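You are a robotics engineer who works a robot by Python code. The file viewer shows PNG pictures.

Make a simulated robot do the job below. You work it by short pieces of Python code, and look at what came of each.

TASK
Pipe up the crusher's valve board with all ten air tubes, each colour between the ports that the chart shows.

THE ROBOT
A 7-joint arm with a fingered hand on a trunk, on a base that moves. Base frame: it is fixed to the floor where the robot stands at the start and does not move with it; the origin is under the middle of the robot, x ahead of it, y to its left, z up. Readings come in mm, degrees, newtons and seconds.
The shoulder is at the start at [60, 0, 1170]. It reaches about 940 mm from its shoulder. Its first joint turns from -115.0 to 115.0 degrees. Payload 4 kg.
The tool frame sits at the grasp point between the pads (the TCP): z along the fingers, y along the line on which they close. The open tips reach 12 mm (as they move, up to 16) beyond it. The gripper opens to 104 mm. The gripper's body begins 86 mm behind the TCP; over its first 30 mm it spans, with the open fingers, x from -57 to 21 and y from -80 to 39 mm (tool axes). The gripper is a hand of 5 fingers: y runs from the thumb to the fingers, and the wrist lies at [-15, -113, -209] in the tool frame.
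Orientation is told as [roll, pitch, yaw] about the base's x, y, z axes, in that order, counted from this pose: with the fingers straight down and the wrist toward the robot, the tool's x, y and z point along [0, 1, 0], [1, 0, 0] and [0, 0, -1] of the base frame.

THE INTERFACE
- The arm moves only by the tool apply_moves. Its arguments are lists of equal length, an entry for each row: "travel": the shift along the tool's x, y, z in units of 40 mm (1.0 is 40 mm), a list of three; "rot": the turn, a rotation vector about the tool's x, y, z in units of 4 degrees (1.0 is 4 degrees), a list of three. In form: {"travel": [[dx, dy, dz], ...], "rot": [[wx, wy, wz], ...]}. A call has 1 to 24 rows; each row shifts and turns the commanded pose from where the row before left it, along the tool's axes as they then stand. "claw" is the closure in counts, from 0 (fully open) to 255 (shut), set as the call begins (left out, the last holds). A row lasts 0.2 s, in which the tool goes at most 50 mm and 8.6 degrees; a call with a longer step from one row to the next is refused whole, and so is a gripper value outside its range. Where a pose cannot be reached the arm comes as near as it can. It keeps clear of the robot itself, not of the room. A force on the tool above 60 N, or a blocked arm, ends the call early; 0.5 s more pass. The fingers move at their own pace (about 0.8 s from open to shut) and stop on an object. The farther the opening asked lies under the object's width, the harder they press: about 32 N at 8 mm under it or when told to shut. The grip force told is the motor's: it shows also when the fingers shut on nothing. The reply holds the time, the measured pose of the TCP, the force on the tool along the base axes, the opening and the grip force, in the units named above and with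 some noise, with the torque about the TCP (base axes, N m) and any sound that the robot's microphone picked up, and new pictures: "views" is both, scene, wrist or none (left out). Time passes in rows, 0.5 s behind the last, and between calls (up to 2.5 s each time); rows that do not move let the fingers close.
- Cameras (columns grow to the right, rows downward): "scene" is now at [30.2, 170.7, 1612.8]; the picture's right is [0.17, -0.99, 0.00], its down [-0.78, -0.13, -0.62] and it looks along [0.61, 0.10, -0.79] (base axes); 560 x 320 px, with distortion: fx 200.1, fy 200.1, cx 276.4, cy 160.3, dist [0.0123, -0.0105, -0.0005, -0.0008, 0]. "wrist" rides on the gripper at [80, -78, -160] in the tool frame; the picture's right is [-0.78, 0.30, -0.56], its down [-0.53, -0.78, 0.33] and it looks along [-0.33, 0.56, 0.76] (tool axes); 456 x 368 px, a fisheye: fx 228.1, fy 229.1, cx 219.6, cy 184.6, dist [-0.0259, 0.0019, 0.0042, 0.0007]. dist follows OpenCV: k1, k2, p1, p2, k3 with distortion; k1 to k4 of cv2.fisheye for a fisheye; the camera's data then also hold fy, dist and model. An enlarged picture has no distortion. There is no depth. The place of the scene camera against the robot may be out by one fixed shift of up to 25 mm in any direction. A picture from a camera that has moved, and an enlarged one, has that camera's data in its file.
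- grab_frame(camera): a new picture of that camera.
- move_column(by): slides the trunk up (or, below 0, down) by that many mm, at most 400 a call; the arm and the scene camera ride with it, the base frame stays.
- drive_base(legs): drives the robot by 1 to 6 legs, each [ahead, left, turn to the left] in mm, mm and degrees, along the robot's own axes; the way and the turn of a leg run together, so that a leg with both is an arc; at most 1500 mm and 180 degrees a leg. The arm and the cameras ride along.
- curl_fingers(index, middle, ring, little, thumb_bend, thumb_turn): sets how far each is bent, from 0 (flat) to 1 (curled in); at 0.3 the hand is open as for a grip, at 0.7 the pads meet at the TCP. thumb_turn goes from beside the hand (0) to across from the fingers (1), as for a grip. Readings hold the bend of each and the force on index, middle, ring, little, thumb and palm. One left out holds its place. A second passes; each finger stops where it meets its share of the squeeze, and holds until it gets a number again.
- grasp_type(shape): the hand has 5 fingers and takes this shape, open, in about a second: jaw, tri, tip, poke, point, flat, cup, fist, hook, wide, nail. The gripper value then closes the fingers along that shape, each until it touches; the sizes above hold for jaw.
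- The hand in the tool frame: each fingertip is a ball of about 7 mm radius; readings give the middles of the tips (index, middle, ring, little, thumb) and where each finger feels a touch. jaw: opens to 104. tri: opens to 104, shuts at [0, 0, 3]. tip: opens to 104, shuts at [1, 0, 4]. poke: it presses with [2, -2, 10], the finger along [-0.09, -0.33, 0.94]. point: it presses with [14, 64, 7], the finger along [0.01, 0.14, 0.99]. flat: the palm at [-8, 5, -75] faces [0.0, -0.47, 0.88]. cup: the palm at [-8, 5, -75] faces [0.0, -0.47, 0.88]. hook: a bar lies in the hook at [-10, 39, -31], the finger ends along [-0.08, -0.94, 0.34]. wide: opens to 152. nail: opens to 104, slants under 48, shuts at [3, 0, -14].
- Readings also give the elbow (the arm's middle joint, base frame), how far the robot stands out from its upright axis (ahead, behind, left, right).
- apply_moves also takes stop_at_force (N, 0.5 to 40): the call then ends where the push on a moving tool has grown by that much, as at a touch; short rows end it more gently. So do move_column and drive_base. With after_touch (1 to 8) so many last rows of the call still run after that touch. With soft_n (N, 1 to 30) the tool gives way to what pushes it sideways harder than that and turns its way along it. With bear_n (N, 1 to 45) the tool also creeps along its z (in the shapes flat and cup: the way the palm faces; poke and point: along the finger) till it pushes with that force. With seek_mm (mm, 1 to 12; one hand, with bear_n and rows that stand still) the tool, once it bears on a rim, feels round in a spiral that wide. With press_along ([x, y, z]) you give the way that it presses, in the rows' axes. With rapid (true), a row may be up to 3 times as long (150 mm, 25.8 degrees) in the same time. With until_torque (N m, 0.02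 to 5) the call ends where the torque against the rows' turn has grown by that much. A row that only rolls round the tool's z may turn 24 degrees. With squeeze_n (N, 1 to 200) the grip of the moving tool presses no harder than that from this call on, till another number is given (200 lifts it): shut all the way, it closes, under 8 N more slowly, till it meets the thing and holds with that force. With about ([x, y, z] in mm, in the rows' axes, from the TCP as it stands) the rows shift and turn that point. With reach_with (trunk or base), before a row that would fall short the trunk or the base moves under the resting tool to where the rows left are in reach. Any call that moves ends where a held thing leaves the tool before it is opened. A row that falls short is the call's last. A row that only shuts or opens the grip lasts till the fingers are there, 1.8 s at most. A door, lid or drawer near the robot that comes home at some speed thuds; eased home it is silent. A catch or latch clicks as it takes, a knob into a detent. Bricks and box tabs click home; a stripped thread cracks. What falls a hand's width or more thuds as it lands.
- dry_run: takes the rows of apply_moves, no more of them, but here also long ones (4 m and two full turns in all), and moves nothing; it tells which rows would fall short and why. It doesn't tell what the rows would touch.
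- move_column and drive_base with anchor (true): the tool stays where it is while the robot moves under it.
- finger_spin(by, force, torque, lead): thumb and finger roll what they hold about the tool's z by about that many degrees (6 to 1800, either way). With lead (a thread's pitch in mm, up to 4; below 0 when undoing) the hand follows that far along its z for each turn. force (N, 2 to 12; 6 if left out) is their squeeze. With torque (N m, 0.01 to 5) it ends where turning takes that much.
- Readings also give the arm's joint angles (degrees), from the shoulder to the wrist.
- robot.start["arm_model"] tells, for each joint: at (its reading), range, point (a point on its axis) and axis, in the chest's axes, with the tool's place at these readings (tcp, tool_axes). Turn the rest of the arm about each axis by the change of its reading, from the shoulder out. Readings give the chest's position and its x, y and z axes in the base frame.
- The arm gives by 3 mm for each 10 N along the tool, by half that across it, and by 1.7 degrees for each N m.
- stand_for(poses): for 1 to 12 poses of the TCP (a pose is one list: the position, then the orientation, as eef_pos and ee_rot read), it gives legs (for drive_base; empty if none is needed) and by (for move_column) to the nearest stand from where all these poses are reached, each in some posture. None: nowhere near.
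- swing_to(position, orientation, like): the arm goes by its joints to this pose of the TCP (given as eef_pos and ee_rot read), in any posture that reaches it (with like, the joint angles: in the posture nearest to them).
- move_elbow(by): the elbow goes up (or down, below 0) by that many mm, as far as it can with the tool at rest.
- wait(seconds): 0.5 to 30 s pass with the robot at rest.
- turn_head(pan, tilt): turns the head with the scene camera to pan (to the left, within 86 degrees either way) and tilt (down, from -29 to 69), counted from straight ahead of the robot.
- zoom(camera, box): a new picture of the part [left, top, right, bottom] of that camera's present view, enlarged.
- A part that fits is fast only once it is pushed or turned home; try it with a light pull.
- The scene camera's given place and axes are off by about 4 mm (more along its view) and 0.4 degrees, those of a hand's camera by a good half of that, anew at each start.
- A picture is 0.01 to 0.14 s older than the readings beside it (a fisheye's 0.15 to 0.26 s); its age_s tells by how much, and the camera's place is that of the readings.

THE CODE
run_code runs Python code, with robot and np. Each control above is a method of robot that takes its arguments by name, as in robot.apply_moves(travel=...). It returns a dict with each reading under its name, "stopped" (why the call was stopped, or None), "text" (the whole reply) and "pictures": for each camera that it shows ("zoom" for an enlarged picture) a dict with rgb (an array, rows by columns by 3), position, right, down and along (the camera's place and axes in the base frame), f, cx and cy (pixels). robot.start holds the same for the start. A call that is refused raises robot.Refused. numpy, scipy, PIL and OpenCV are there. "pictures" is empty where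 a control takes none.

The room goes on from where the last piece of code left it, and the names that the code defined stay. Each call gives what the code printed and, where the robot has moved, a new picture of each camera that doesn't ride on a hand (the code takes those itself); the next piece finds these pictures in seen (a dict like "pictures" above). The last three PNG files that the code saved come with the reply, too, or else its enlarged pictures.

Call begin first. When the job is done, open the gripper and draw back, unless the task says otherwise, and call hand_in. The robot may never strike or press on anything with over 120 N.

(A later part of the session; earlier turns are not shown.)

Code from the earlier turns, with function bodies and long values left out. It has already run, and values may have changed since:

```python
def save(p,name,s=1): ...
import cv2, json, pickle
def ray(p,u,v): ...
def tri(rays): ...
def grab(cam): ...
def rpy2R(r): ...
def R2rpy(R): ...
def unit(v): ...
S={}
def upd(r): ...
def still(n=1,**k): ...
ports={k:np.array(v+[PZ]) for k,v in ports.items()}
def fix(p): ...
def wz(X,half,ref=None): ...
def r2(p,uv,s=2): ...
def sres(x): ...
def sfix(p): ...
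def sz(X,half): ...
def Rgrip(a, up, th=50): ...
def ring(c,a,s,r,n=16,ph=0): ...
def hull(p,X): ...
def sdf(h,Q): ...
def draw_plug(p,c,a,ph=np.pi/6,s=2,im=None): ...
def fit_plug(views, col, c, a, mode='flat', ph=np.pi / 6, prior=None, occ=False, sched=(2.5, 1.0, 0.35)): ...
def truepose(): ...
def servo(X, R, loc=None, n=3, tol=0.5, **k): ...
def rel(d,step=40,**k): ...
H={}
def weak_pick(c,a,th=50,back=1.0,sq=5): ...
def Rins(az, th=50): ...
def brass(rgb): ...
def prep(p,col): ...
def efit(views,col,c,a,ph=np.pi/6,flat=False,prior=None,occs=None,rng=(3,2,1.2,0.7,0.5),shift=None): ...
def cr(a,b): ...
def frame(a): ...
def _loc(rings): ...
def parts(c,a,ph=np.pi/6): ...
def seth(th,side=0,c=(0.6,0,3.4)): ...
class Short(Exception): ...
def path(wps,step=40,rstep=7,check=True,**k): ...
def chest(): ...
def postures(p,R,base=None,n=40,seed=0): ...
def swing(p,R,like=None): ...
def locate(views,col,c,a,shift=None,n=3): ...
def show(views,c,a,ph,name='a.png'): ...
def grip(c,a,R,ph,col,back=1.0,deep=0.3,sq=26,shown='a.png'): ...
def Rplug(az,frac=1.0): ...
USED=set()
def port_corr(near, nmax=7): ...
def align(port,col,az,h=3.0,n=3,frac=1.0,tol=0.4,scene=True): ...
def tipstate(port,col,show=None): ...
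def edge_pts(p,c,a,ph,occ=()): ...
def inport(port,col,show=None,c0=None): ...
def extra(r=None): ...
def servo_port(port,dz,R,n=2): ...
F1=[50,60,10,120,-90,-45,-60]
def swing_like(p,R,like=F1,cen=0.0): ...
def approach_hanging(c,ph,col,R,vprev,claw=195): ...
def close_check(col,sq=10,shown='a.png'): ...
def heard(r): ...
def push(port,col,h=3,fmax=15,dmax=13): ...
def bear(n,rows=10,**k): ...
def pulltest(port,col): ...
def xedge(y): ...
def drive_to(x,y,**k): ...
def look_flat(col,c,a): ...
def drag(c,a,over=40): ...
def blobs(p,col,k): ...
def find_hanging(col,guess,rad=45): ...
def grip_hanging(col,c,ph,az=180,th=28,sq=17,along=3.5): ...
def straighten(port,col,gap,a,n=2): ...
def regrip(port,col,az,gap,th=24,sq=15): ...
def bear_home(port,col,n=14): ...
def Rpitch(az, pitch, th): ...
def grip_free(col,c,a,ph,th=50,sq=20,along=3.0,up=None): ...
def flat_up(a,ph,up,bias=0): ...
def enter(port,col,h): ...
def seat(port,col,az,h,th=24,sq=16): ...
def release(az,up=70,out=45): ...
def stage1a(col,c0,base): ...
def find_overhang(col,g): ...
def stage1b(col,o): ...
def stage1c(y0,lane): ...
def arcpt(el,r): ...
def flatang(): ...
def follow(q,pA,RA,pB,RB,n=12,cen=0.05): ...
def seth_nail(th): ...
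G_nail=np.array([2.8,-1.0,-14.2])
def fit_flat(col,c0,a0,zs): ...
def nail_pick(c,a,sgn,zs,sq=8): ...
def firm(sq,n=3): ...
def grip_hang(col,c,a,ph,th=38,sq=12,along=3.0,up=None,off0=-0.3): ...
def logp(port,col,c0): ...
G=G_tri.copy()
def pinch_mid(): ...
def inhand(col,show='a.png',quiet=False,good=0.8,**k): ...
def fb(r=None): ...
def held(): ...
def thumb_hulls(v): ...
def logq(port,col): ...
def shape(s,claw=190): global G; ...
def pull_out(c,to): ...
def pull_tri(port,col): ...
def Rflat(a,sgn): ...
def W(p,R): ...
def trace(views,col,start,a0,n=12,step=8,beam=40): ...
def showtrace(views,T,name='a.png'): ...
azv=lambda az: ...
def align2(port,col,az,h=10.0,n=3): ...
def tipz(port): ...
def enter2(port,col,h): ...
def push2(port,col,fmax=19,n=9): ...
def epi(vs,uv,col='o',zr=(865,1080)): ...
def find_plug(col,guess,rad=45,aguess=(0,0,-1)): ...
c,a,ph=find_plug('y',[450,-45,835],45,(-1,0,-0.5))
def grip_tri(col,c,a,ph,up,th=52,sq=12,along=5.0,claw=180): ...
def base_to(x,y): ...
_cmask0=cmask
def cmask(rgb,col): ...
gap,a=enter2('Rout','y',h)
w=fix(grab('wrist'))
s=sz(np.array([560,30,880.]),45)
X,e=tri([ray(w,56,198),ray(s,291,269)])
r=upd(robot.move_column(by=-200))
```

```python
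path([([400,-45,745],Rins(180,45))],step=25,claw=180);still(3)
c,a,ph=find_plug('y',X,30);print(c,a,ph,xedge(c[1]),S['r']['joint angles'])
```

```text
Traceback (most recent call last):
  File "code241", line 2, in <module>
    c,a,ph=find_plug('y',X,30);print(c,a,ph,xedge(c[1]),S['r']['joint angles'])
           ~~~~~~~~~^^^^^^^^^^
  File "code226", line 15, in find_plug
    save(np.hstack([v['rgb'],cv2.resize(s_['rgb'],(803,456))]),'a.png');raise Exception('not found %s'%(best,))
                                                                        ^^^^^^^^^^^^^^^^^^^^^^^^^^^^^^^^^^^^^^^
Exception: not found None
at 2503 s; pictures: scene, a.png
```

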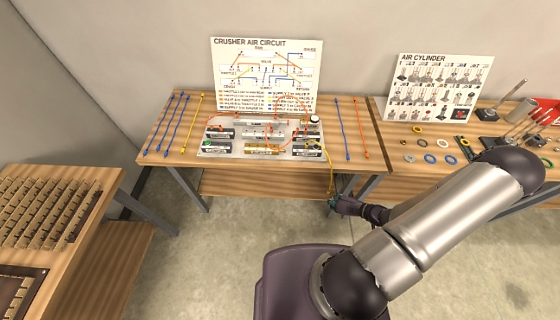

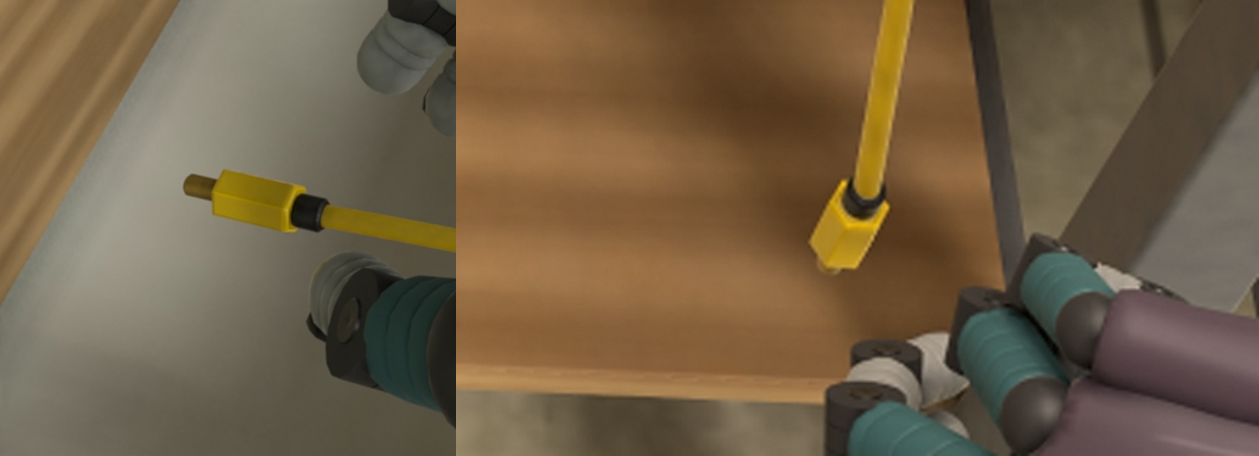

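```python
v=wz(X,40);s_=sz(X,10)
for vv in (v,s_):
    hsv=cv2.cvtColor(vv['rgb'],cv2.COLOR_RGB2HSV);m=(hsv[...,0]>19)&(hsv[...,0]<32)&(hsv[...,1]>170);print(m.sum(),np.percentile(hsv[m],[5,50,95],axis=0))
```

```text
8589 [[ 21. 183.  88.]
 [ 24. 228. 131.]
 [ 25. 245. 162.]]
4052 [[ 21. 180. 161.]
 [ 22. 215. 175.]
 [ 23. 236. 207.]]
at 2503 s; pictures: 4757_zoom.png, 4759_zoom.png
```

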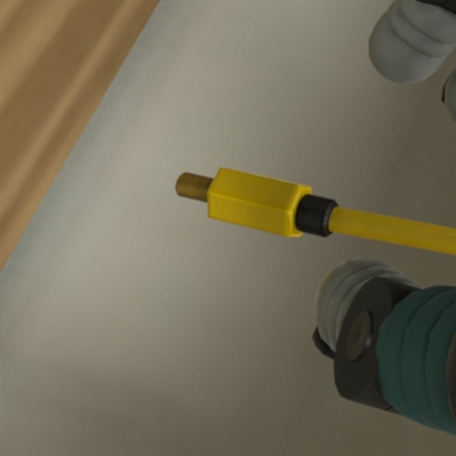

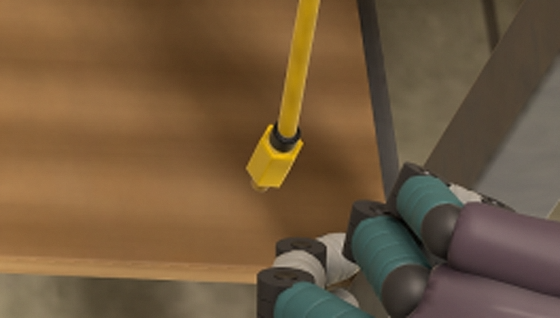

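```python
def cmask(rgb,col):
    if col!='y': return _cmask0(rgb,col)
    hsv=cv2.cvtColor(np.ascontiguousarray(rgb).astype(np.float32)/255,cv2.COLOR_RGB2HSV);h,s,v=hsv[...,0],hsv[...,1],hsv[...,2]
    sg=lambda x:1/(1+np.exp(-np.clip(x,-30,30)))
    h0=44.5 if rgb.shape[1]==456 else 40.5
    return sg((s-0.68)/0.03)*sg((h-h0)/1.0)*sg((62-h)/2)*sg((v-0.2)/0.03)
c,a,ph=find_plug('y',X,30);print(c,a,ph,xedge(c[1]),S['r']['joint angles'])
```

```text
plug c [470.25 -27.51 685.12] a [-0.02 -0.   -1.  ] q [0.92 0.91] shift [-0.   -0.   -0.06 -0.09]
[470.25 -27.51 685.12] [-0.02 -0.   -1.  ] 0.9485035123900882 497.01968793209744 [58.9, 68.9, 6.9, 113.9, -102.3, -48.5, -60.7]
at 2503 s; pictures: c.png
```

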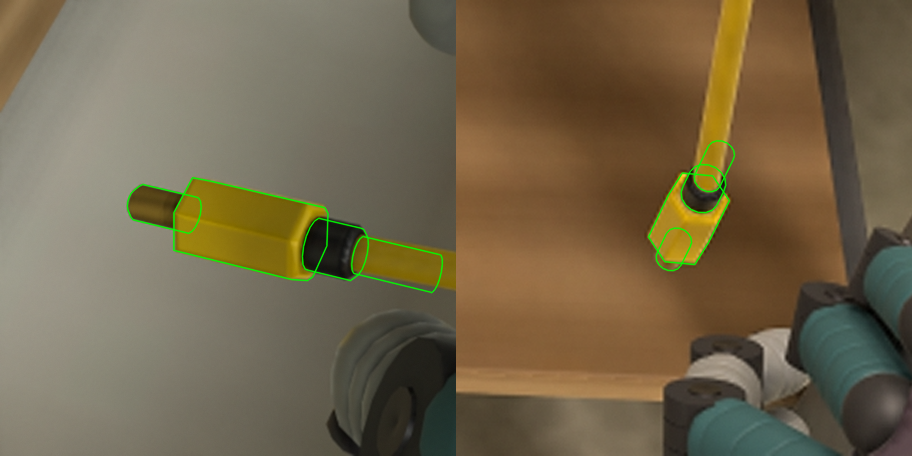

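```python
ok=grip_tri('y',c,a,ph,up=[-1,0,0],th=48);print(ok,S['r']['joint angles'])
```

```text
rpy [-47.11   0.13  90.  ]
  open: along 4.5 off -1.4 y -0.5 q 0.99 moved [-0.3  -1.45 -1.15] F [0.19, 0.29, -0.4]
  w 1.6 gf 7.9 tips [9.4, 5.7, 4.1] [-8.4, 9.6, 5.6] [0.8, -10.2, 3.1] ff 2.7 5.8 7.9 F [0.27, -0.06, 0.05]
inhand c [ 1.23 -1.97  8.98] theta 33.6 side -1.2 along 4.6 off 2.2 world a [ 0.23 -0.02 -0.97] q 0.87
True [53.5, 78.9, 11.9, 102.4, -97.2, -45.2, -60.1]
at 2511 s; pictures: scene, b.png, c.png
```

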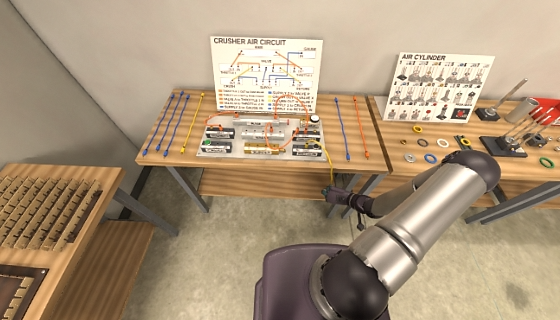

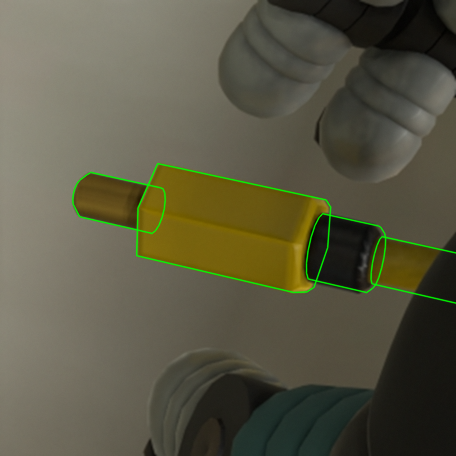

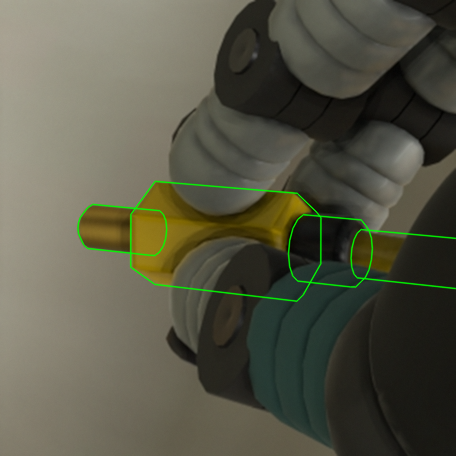

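```python
R=Rplug(180)
path([W([445,-27,700],R)],step=10,rstep=3);fb()
r=upd(robot.move_column(by=170));fb()
path([W([440,0,940],R),W([440,60,1000],R)],step=15);fb();still(2)
inhand('y','c.png');save(sz(np.array([520,60,960.]),45),'b.png');save(fix(grab('wrist')),'a.png')
```

```text
w 1.5 gf 8.8 tips [8.2, 4.8, 4.3] [-8.4, 9.6, 5.6] [-0.4, -10.8, 3.0] ff 2.3 6.7 7.9 F [0.0, 0.2, 0.1]
  w 2.3 gf 11.1 tips [9.0, 4.9, 3.9] [-9.7, 8.1, 5.3] [-0.4, -10.8, 3.0] ff 1.6 8.3 9.5 F [-0.5, -0.1, -0.5]
  w 2.8 gf 11.2 tips [9.0, 4.9, 3.9] [-9.0, 9.8, 4.8] [-0.4, -10.8, 3.0] ff 2.6 9.6 10.7 F [0.1, 0.0, 0.1]
inhand c [ 0.87 -1.82  8.19] theta 28.8 side -0.9 along 4.7 off 1.4 world a [ 0.08  0.   -1.  ] q 0.81
at 2519 s; pictures: scene, c.png, b.png, a.png
```

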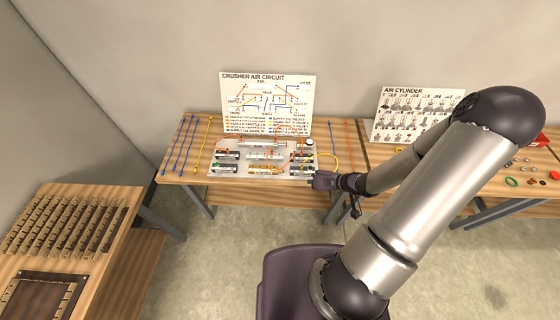

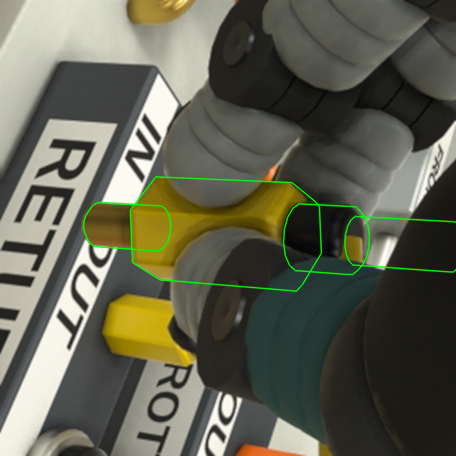

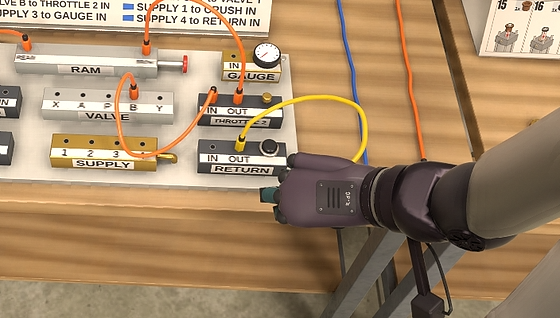

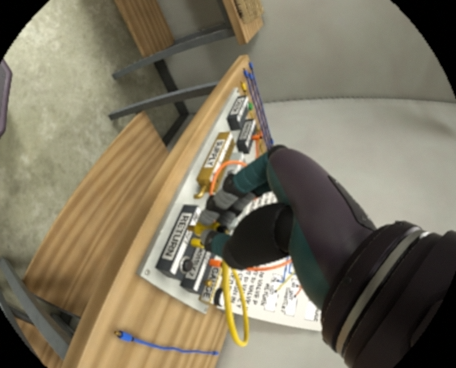

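```python
R=Rplug(178)
path([W([490,170,1020],R),W([570,212,1015],R)],step=14);fb();still(2)
inhand('y','c.png');save(sz(np.array([600,140,960.]),45),'b.png');save(fix(grab('wrist')),'a.png');print(S['r']['joint angles'])
```

```text
w 2.3 gf 8.0 tips [8.4, 5.1, 3.8] [-9.2, 8.9, 5.9] [1.1, -11.2, 2.9] ff 3.7 6.8 7.8 F [0.3, -0.3, -0.6]
inhand c [ 0.87 -1.9   8.55] theta 28.3 side -0.7 along 4.5 off 1.5 world a [ 0.01  0.   -1.  ] q 0.85
[20.3, 52.4, 27.0, 107.5, -89.5, -19.2, -11.5]
at 2524 s; pictures: scene, c.png, b.png, a.png
```

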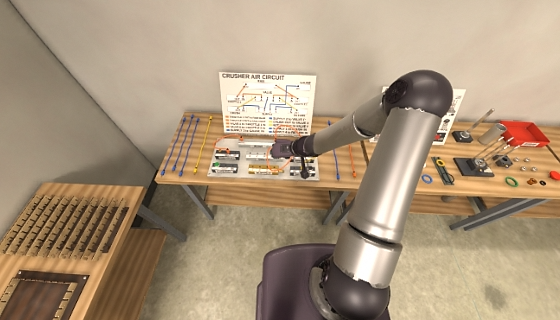

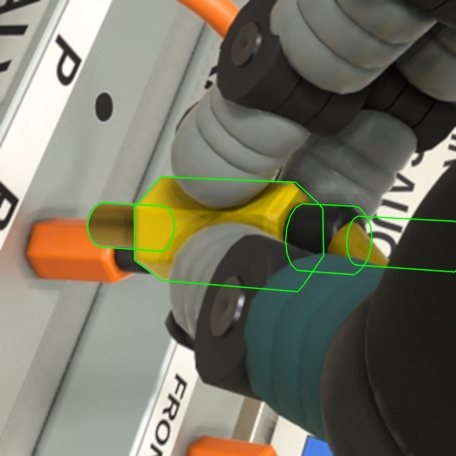

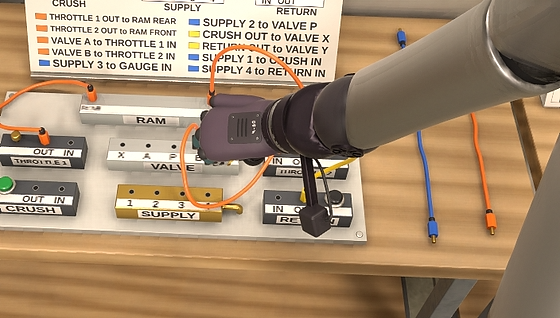

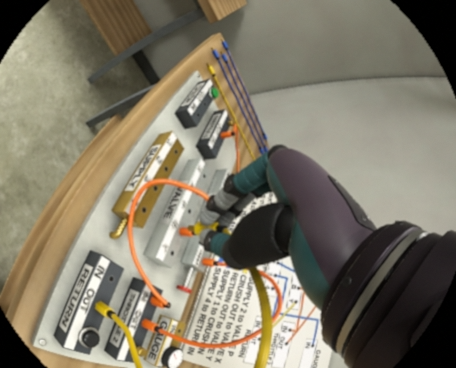

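```python
R=Rplug(182)
path([W([645,210,1000],R),W([664,210,950],R)],step=9);fb();still(2)
inhand('y','c.png');save(sz(np.array([640,180,940.]),35),'b.png');save(fix(grab('wrist')),'a.png');print(S['r']['joint angles'],S['r']['mean force'])
```

```text
w 2.3 gf 8.5 tips [8.4, 5.1, 3.8] [-9.2, 8.9, 5.9] [1.1, -11.2, 2.9] ff 3.7 6.8 7.7 F [0.4, 1.1, 0.1]
inhand c [ 0.75 -1.99  8.62] theta 28.6 side -0.1 along 4.5 off 1.7 world a [-0.01  0.01 -1.  ] q 0.81
[10.2, 66.8, 15.6, 81.4, -111.5, -29.3, 11.6] [-0.26, -0.47, -0.35]
at 2528 s; pictures: scene, c.png, b.png, a.png
```

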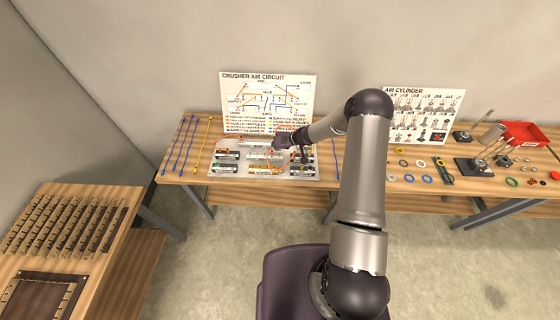

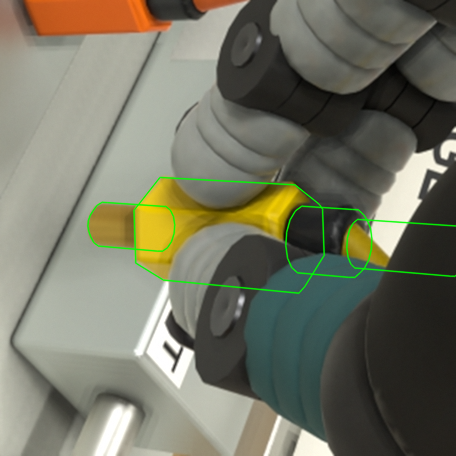

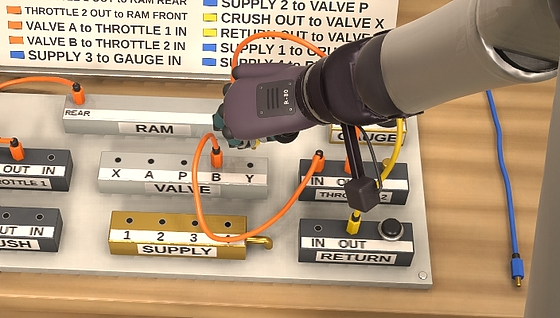

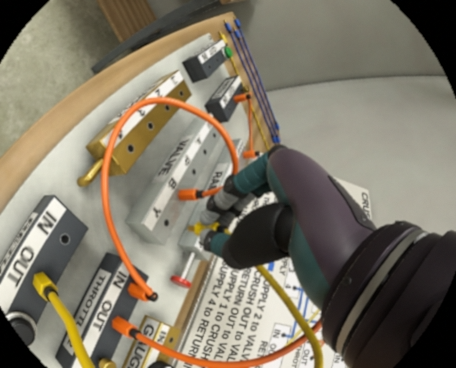

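```python
h=align2('Y','y',188);print(h,S['r']['mean force']);save(fix(grab('wrist')),'b.png')
```

```text
tip-port [-0.58 -4.38 31.87] tilt 0.8 th 28.6 side -0.1 along 4.5 q 0.82 7 F [-0.26, -0.47, -0.35]
tip-port [-0.31 -0.6   8.64] tilt 0.4 th 28.7 side -0.0 along 4.5 q 0.82 7 F [-0.02, -0.15, -0.15]
final tip-port [-0.05 -0.2   2.28] 7
2.2826417674356207 [-0.05, 0.33, 0.05]
at 2532 s; pictures: scene, a.png, b.png
```

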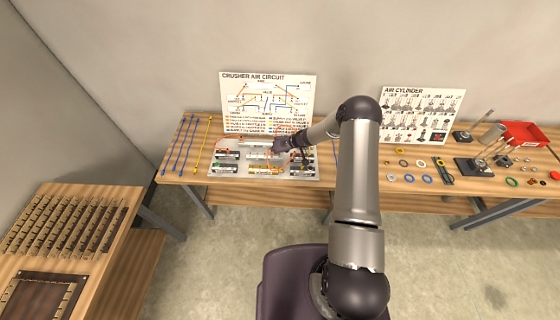

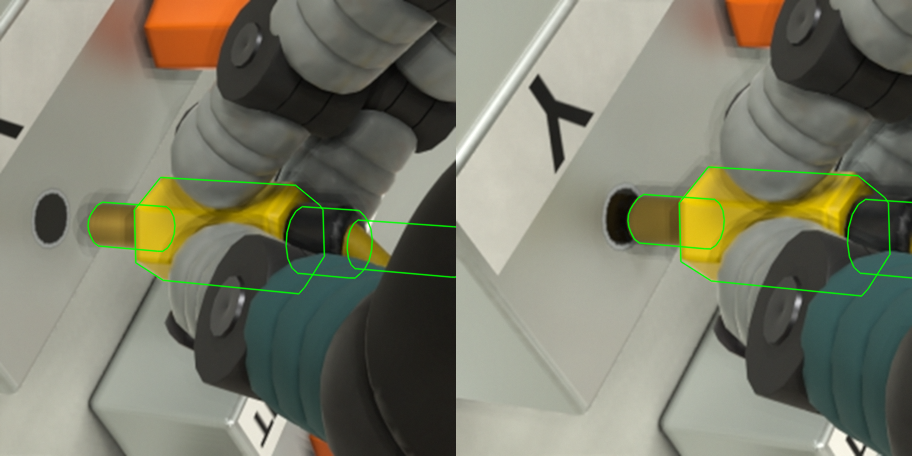

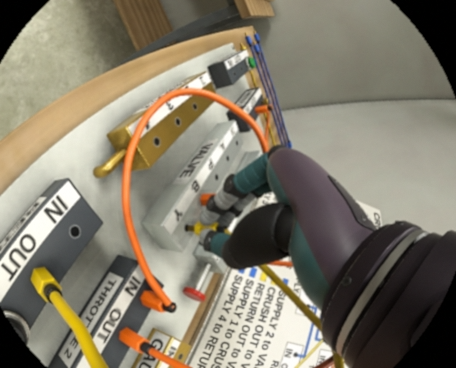

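```python
def finish(port,col,h):
    gap,a=enter2(port,col,h)
    if not(gap<7.5 and a[2]<-0.985): print('NOT ENTERED WELL');return False
    sn,gap=push2(port,col)
    if not sn or gap>1.2: print('NO SNAP',gap);return False
    g=pull_tri(port,col);print('pull',S['r']['mean force'],g)
    return g<1.2 and S['r']['mean force'][2]<-2.5
ok=finish('Y','y',h);print(ok)
```

```text
depth -0.2 [ 0.09 -0.41  0.06]
  depth -0.1 [-0.46 -0.66  0.9 ]
  depth 1.3 [-0.51 -0.98  2.62]
  depth 3.1 [-0.48 -0.36  3.88]
  depth 3.9 [-1.27 -1.    5.21]
  depth 3.9 [-1.18 -0.95  4.99]
  depth 4.1 [-0.03 -0.4   4.49]
  gap 7.5 a [ 0.14  0.04 -0.99] q 0.93 F [-0.08, -0.07, 4.54] G-axis [-0.79  1.85  4.59] []
  w 1.7 gf 12.1 tips [8.4, 3.9, 3.1] [-8.9, 9.3, 4.8] [1.4, -9.6, 2.9] ff 4.8 12.2 12.6 F [-0.08, -0.07, 4.54]
NOT ENTERED WELL
False
at 2539 s; pictures: scene, b.png
```

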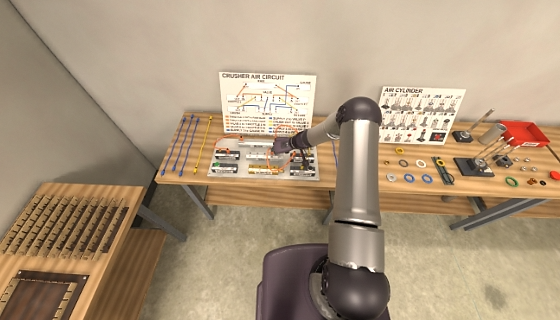

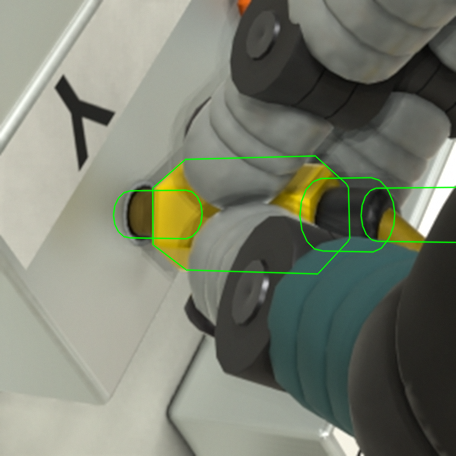

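```python
rel([1.6,0.4,0],step=1);still(2);gap,a=inport('Y','y','b.png',c0=18.5);fb()
```

```text
  gap 7.8 a [ 0.13  0.05 -0.99] q 0.87 F [-1.64, -0.74, 5.64] G-axis [-0.15  2.22  4.05] []
  w 2.1 gf 12.3 tips [8.4, 3.9, 3.1] [-8.9, 9.3, 4.8] [1.4, -9.6, 2.9] ff 6.2 12.7 12.9 F [-1.64, -0.74, 5.64]
at 2541 s; pictures: scene, b.png
```

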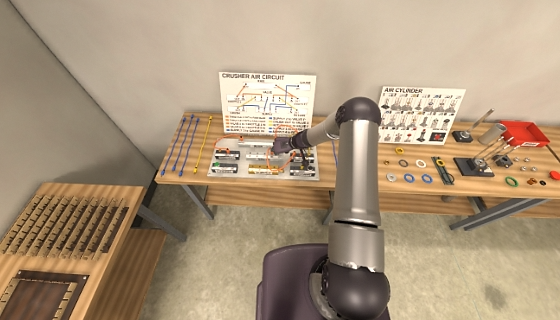

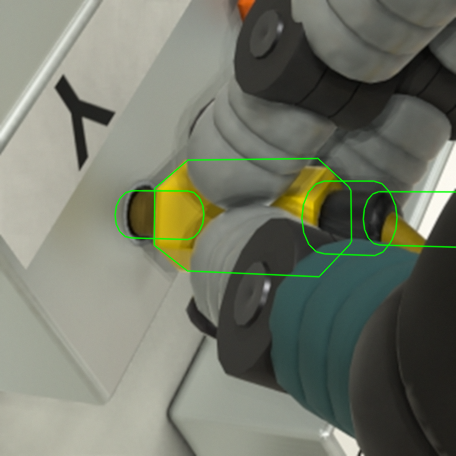

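```python
rel([-1.6,-0.4,1.5],step=1);still(2);gap,a=inport('Y','y','b.png',c0=18.5);fb()
save(sz(ports['Y']+[0,0,15],9),'a.png')
c_,a_=inhand('y','c.png')
```

```text
gap 5.8 a [ 0.01  0.01 -1.  ] q 0.87 F [-0.25, -0.15, 2.35] G-axis [-3.07  0.65  5.98] []
  w 2.1 gf 11.9 tips [8.4, 3.9, 3.1] [-8.9, 9.3, 4.8] [1.4, -9.6, 2.9] ff 5.0 12.4 11.5 F [-0.25, -0.15, 2.35]
inhand c [ 1.29  0.18 10.94] theta 10.7 side 5.6 along 7.6 off 0.4 world a [ 0.29  0.14 -0.95] q 0.75
at 2542 s; pictures: scene, b.png, a.png, c.png
```

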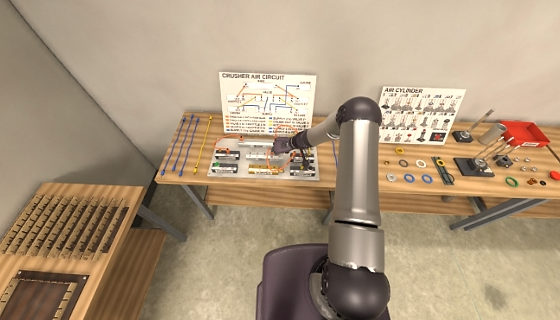

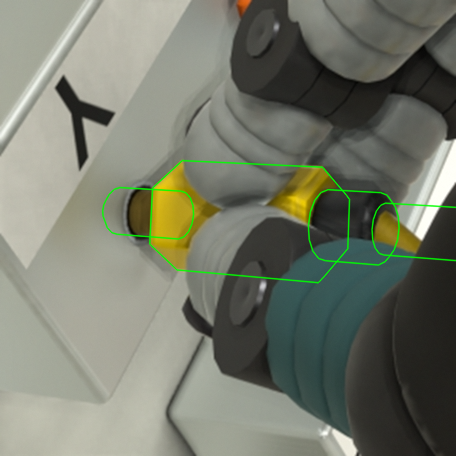

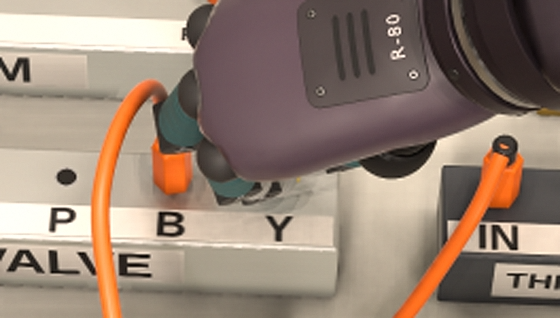

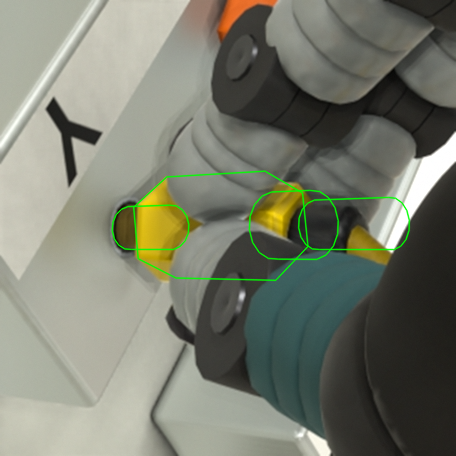

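```python
H['c']=np.array([0.75,-1.99,8.62]);H['a']=unit(np.array([np.sin(np.radians(28.6)),0,np.cos(np.radians(28.6))]))
rel([0.8,0,0],step=1)
sn,gap=push2('Y','y');print(sn,gap)
```

```text
push [-1.95 -1.53  5.25] []
  push [-1.15 -0.43  7.95] []
  push [-2.15 -1.13  9.65] []
  push [-1.95 -0.83 12.45] []
  push [-1.05 -2.03 11.05] ['heard: snap']
  gap 0.1 a [ 0.03  0.02 -1.  ] q 0.90 F [-1.37, -1.0, 10.44] G-axis [-3.63  0.57  4.78] []
  w 3.0 gf 11.3 tips [8.4, 3.9, 3.1] [-9.4, 9.1, 4.0] [1.4, -9.6, 2.9] ff 5.4 14.0 15.0 F [-1.37, -1.0, 10.44]
True 0.14185471753228285
at 2546 s; pictures: scene, c.png
```

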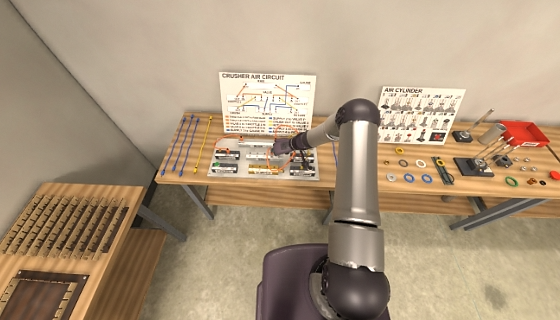

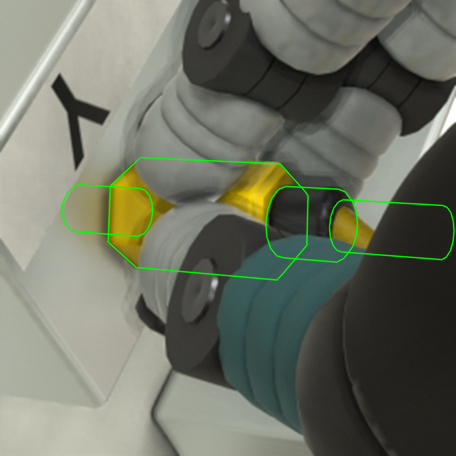

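```python
g=pull_tri('Y','y');print(g,S['r']['mean force'])
rel([0,0,-1.5]);still(4,claw=197);USED.add('Y');fb()
rel(azv(188)*25+[0,0,12],step=5);print(S['r']['contact_force'])
rel(azv(185)*30+[0,0,35],step=8);print(S['r']['contact_force'])
save(fix(grab('wrist')),'a.png');save(sz(np.array([640,150,940.]),40),'b.png')
```

```text
gap 0.9 a [ 0.16  0.04 -0.99] q 0.97 F [-0.92, -1.89, -3.45] G-axis [-2.01  0.87  5.72] []
0.8561995623142593 [-0.92, -1.89, -3.45]
  w 23.3 gf 0.0 tips [8.5, 18.9, 3.5] [-7.4, 18.7, 4.1] [0.0, -19.6, 3.3] ff 0.0 2.3 0.0 F [-0.71, -1.29, -0.31]
[0.0, -0.5, -0.2]
[0.1, -0.7, -0.3]
at 2555 s; pictures: scene, c.png, a.png, b.png
```

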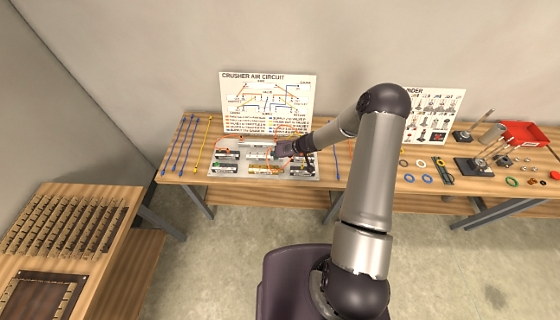

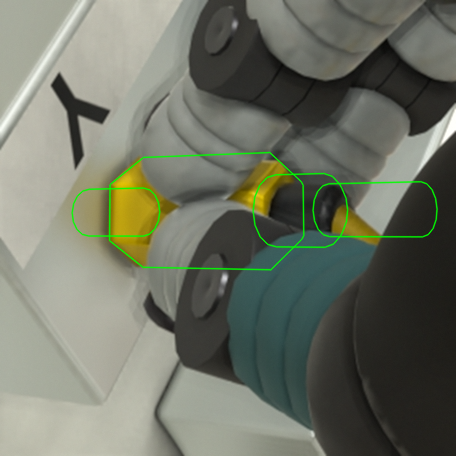

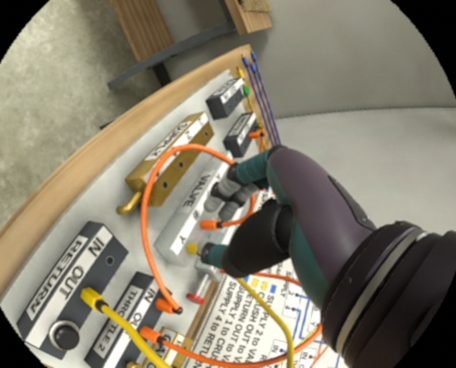

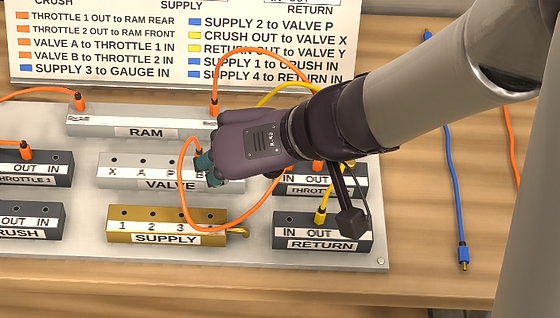

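```python
rel([-50,0,50],step=15);rel([-90,-60,30],step=30);print(S['p'],S['r']['contact_force'])
save(fix(grab('wrist')),'a.png');save(sz(np.array([660,200,940.]),45),'b.png');save(wz(ports['Y']+[0,0,10],20),'c.png')
```

```text
[ 466.4  146.5 1040.2] [-0.7, 0.3, -0.5]
at 2558 s; pictures: scene, a.png, b.png, c.png
```

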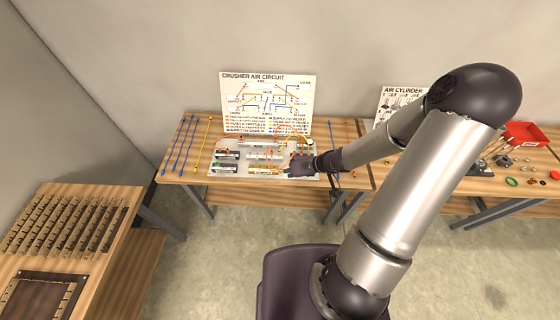

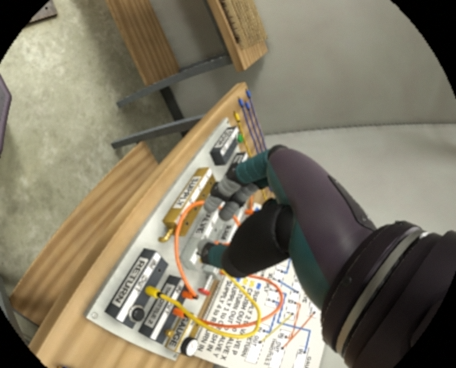

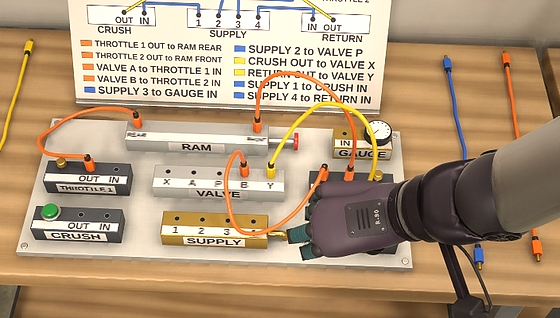

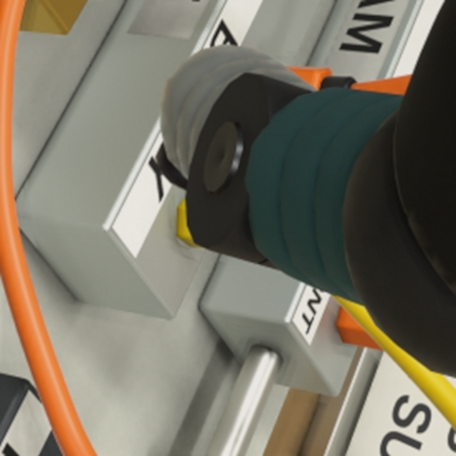

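```python
r=drive_to(10,20);shape('nail',190)
path([([535,-83,945],rpy2R([0,0,90]))],step=30);still(2);print(S['r']['joint angles'])
c,a,q=fit_flat('b',np.array([548,-83,856.]),np.array([-1,0,0.]),850)
save(fix(grab('wrist')),'a.png')
```

```text
[21.5, 65.7, -4.5, 78.0, -136.3, -62.0, 35.8]
flat plug [553.83 -85.44 856.  ] [-1.    0.09 -0.  ] [0.9351184964179993]
at 2566 s; pictures: scene, c.png, a.png
```

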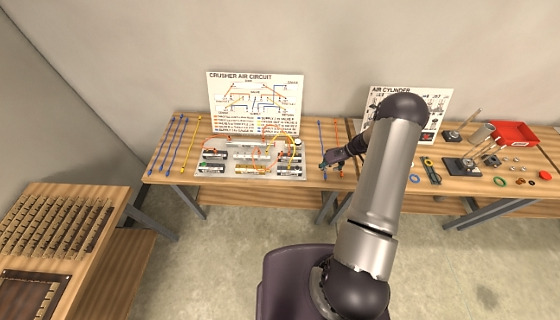

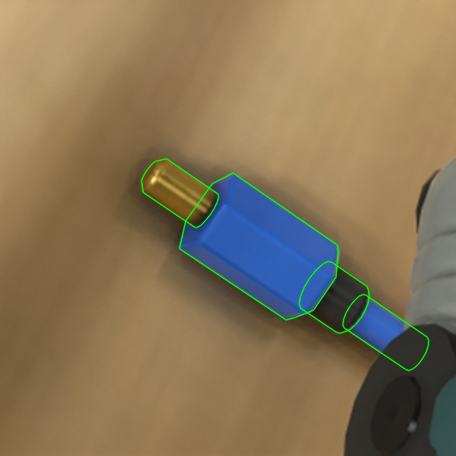

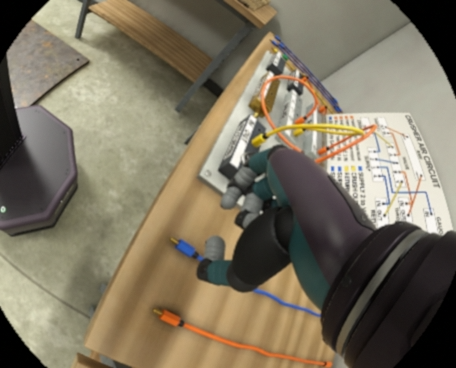

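```python
path([(c+[0,0,45],Rflat(a,1))],step=15);still(2)
c,a,q=fit_flat('b',c,a,850)
ok=nail_pick(c,a,1,850);print(ok,S['p'])
```

```text
flat plug [553.07 -85.63 856.  ] [-1.   0.1 -0. ] [0.9508389830589294]
[0.5  0.24 6.42] [-0.64, 0.2, -0.03]
  w 23.7 gf 0.1 tips [2.0, 19.9, -14.1]  [2.2, -20.4, -14.5] ff 2.7 0.1 0.7 F [0.03, -0.14, 1.32]
[1.25 0.07 1.25]
  w 9.6 gf 4.9 tips [2.8, 11.3, -14.2]  [2.7, -12.7, -15.0] ff 6.6 0.0 4.3 F [0.58, 0.84, 3.24]
  w 8.9 gf 4.6 tips [2.8, 11.3, -14.2]  [3.9, -13.9, -15.0] ff 3.7 0.0 3.3 F [0.4, 0.5, -1.1]
  w 8.5 gf 7.9 tips [3.8, 10.5, -13.7]  [3.0, -12.0, -15.3] ff 6.1 0.0 6.0 F [-0.1, 0.31, -0.1]
True [557.6 -84.  858.9]
at 2578 s; pictures: scene, c.png, a.png
```

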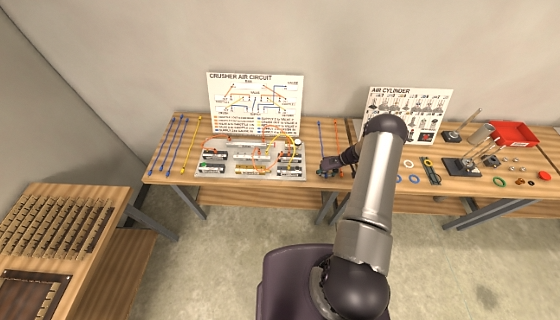

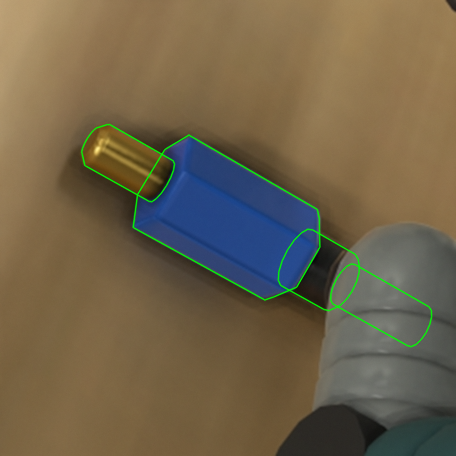

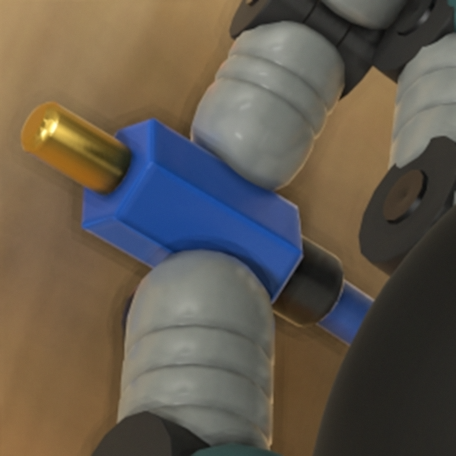

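```python
def jut(c,out=36,dy=0):
    p,R=truepose();g=p+R@G_nail;print('plug about',g)
    tx=xedge(c[1]+dy)-out
    rel([tx-c[0],dy,0],step=14);fb()
    if not held(): return None
    p,R=truepose();g=p+R@G_nail;rel([0,0,851.5-g[2]],step=5);still(1);fb()
    still(4,claw=190);rel([0,0,35],step=10);rel([15,0,45],step=20)
    return np.array([tx,c[1]+dy,848.])
g=jut(c);print(g)
shape('tri',180)
path([([500,g[1]-7,950],rpy2R([10,0,90]))],step=20);still(3)
c,a,ph=find_plug('b',g,25,(-1,0,-0.3));print(c,a,xedge(c[1])-c[0])
```

```text
plug about [554.85 -84.59 872.64]
  w 8.4 gf 7.9 tips [3.0, 9.7, -13.9]  [3.0, -12.0, -15.3] ff 6.4 0.0 6.1 F [0.4, -0.2, -1.6]
  w 8.4 gf 8.3 tips [3.0, 9.7, -13.9]  [3.0, -12.0, -15.3] ff 6.8 0.0 6.4 F [-0.07, 0.6, 0.34]
[458.69 -85.63 848.  ]
plug c [457.95 -85.59 848.23] a [-0.98  0.06 -0.19] q [0.93 0.79] shift [ 0.   -0.    0.37 -0.  ]
[457.95 -85.59 848.23] [-0.98  0.06 -0.19] 36.75108688510039
at 2591 s; pictures: scene, c.png
```

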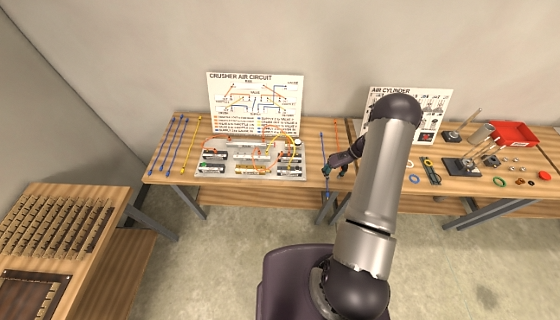

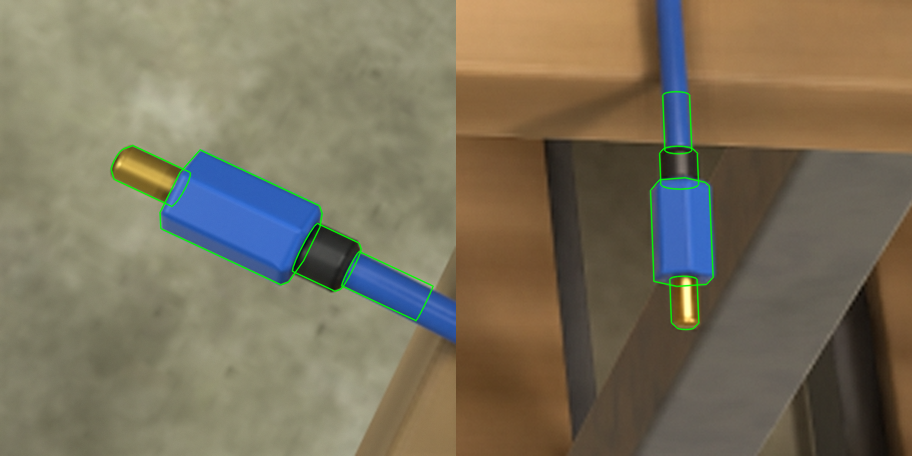

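```python
print(S['r']['fingertips'],S['r']['bend'])
for th in (44,48,52):
    R=Rgrip(a,[0,0,1],th);p=c-5*a-R@G
    print(th,R2rpy(R),[(p+R@np.array(t)).round().tolist() for t in S['r']['fingertips']])
```

```text
[[8.3, 22.2, 4.8], [-8.9, 23.0, 3.5], [-25.3, -6.2, -56.1], [-36.4, -8.2, -62.5], [-0.3, -23.4, 3.2]] [0.59, 0.58, 0.95, 0.96, 0.57, 1.0]
44 [34.92  0.   86.45] [[456.0, -64.0, 853.0], [471.0, -64.0, 844.0], [517.0, -96.0, 884.0], [530.0, -99.0, 883.0], [462.0, -110.0, 850.0]]
48 [30.92  0.   86.45] [[456.0, -64.0, 853.0], [472.0, -64.0, 845.0], [514.0, -96.0, 888.0], [527.0, -99.0, 887.0], [462.0, -110.0, 850.0]]
52 [26.92  0.   86.45] [[456.0, -64.0, 852.0], [472.0, -64.0, 845.0], [512.0, -96.0, 891.0], [524.0, -99.0, 892.0], [462.0, -110.0, 850.0]]
at 2591 s; pictures: none, as the robot has not moved
```

```python
ok=grip_tri('b',c,a,ph,up=[0,0,1],th=50);print(ok,S['r']['joint angles'])
```

```text
rpy [28.92  0.   86.45]
  open: along 4.7 off 0.2 y 0.8 q 1.00 moved [-0.59 -1.12  0.27] F [-0.32, 0.07, -0.52]
  w 4.5 gf 12.4 tips [9.3, 7.8, 3.5] [-7.3, 7.4, 3.6] [-0.8, -13.7, 2.8] ff 3.9 6.9 10.4 F [0.03, -0.07, 0.13]
inhand c [ 3.66 -2.16  7.03] theta 49.0 side -4.8 along 5.0 off 0.8 world a [-0.98 -0.02 -0.21] q 0.92
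True [18.6, 86.9, -11.1, 58.6, -142.1, -79.1, 57.7]
at 2599 s; pictures: scene, b.png, c.png
```

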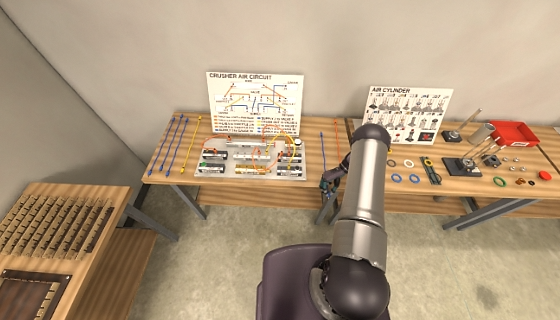

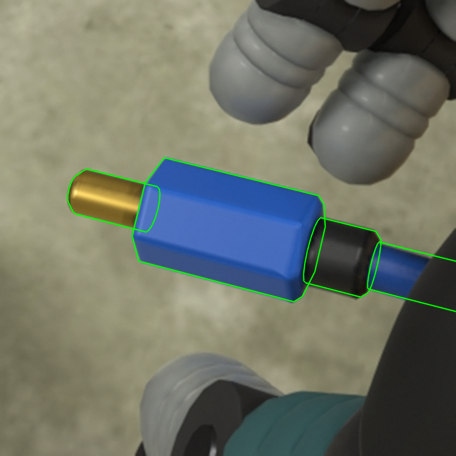

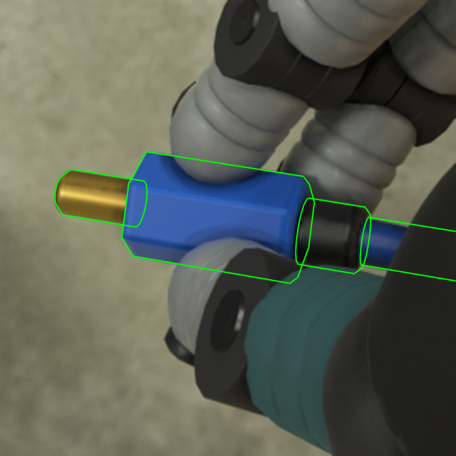

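```python
print(chest()[0],S['r']['trunk travel left (down, up)'])
path([W([490,-80,930],rpy2R([20,0,86])),W([560,-75,1080],rpy2R([10,0,80]))],step=18);fb()
r=upd(robot.move_column(by=120));fb()
path([W([600,-70,1275],rpy2R([5,0,60]))],step=18);fb();still(2)
inhand('b','c.png');print(chest()[0],S['r']['joint angles'])
```

```text
[  11.3   20.  1292.8] [-875.0, 115.0]
  w 4.0 gf 11.9 tips [9.3, 7.8, 3.5] [-7.7, 9.2, 3.9] [1.1, -13.6, 2.9] ff 4.4 6.8 10.1 F [-0.5, 0.1, -0.4]
  w 3.8 gf 12.3 tips [9.3, 7.8, 3.5] [-7.6, 8.1, 4.0] [1.1, -12.0, 2.9] ff 5.0 7.3 9.7 F [-0.7, 0.1, -1.1]
  w 4.1 gf 11.9 tips [9.3, 7.8, 3.5] [-7.6, 8.1, 4.0] [1.1, -12.0, 2.9] ff 4.8 7.5 9.6 F [-0.3, 0.2, 0.0]
inhand c [ 5.07 -1.36  6.69] theta 51.9 side -8.6 along 5.4 off 0.1 world a [-0.79  0.29 -0.54] q 0.64
[  10.6   20.2 1409.5] [13.9, 43.6, -13.5, 77.5, -129.2, -69.6, 75.0]
at 2608 s; pictures: scene, c.png
```

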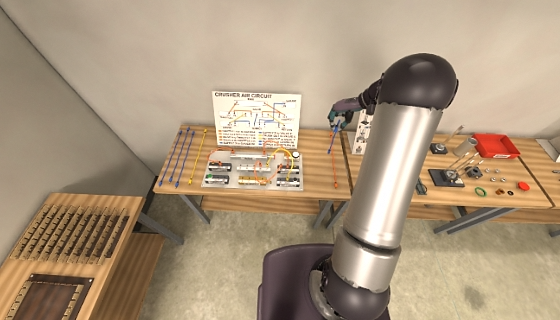

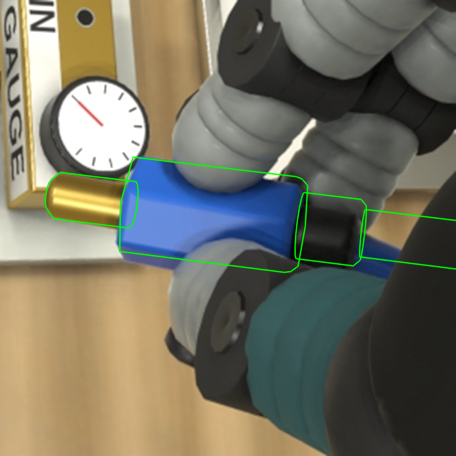

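```python
path([W([560,-60,1275],rpy2R([0,0,20])),W([520,-50,1275],rpy2R([0,0,-10]))],step=18,rstep=5);fb();print(S['r']['joint angles'])
path([W([440,-40,1275],rpy2R([0,0,-10]))],step=15);print(S['r']['joint angles'])
r=base_to(10,200);fb();print(chest()[0],S['p'],S['r']['joint angles'])
still(2);inhand('b','c.png');save(sz(np.array([450,-40,1100.]),70),'b.png')
```

```text
w 2.5 gf 12.3 tips [9.3, 7.8, 3.5] [-9.0, 8.7, 5.7] [1.0, -11.2, 3.5] ff 5.1 6.6 10.6 F [0.6, 0.0, -0.3]
[-14.7, 19.2, -29.1, 120.1, -119.4, -10.5, 123.1]
[-16.0, 6.9, -29.8, 134.4, -118.9, -5.6, 118.0]
  w 2.5 gf 12.9 tips [9.3, 7.8, 3.5] [-9.0, 8.7, 5.7] [1.0, -11.2, 3.5] ff 5.0 6.8 10.5 F [-1.1, 0.6, -0.2]
[  11.4  199.1 1409.2] [ 436.9  -43.7 1277.7] [17.0, 19.9, -29.9, 119.2, -107.3, -29.9, 85.7]
inhand c [ 4.41 -1.47  8.65] theta 57.3 side -3.8 along 5.9 off 1.7 world a [ 0.08  0.84 -0.54] q 0.85
at 2623 s; pictures: scene, c.png, b.png
```

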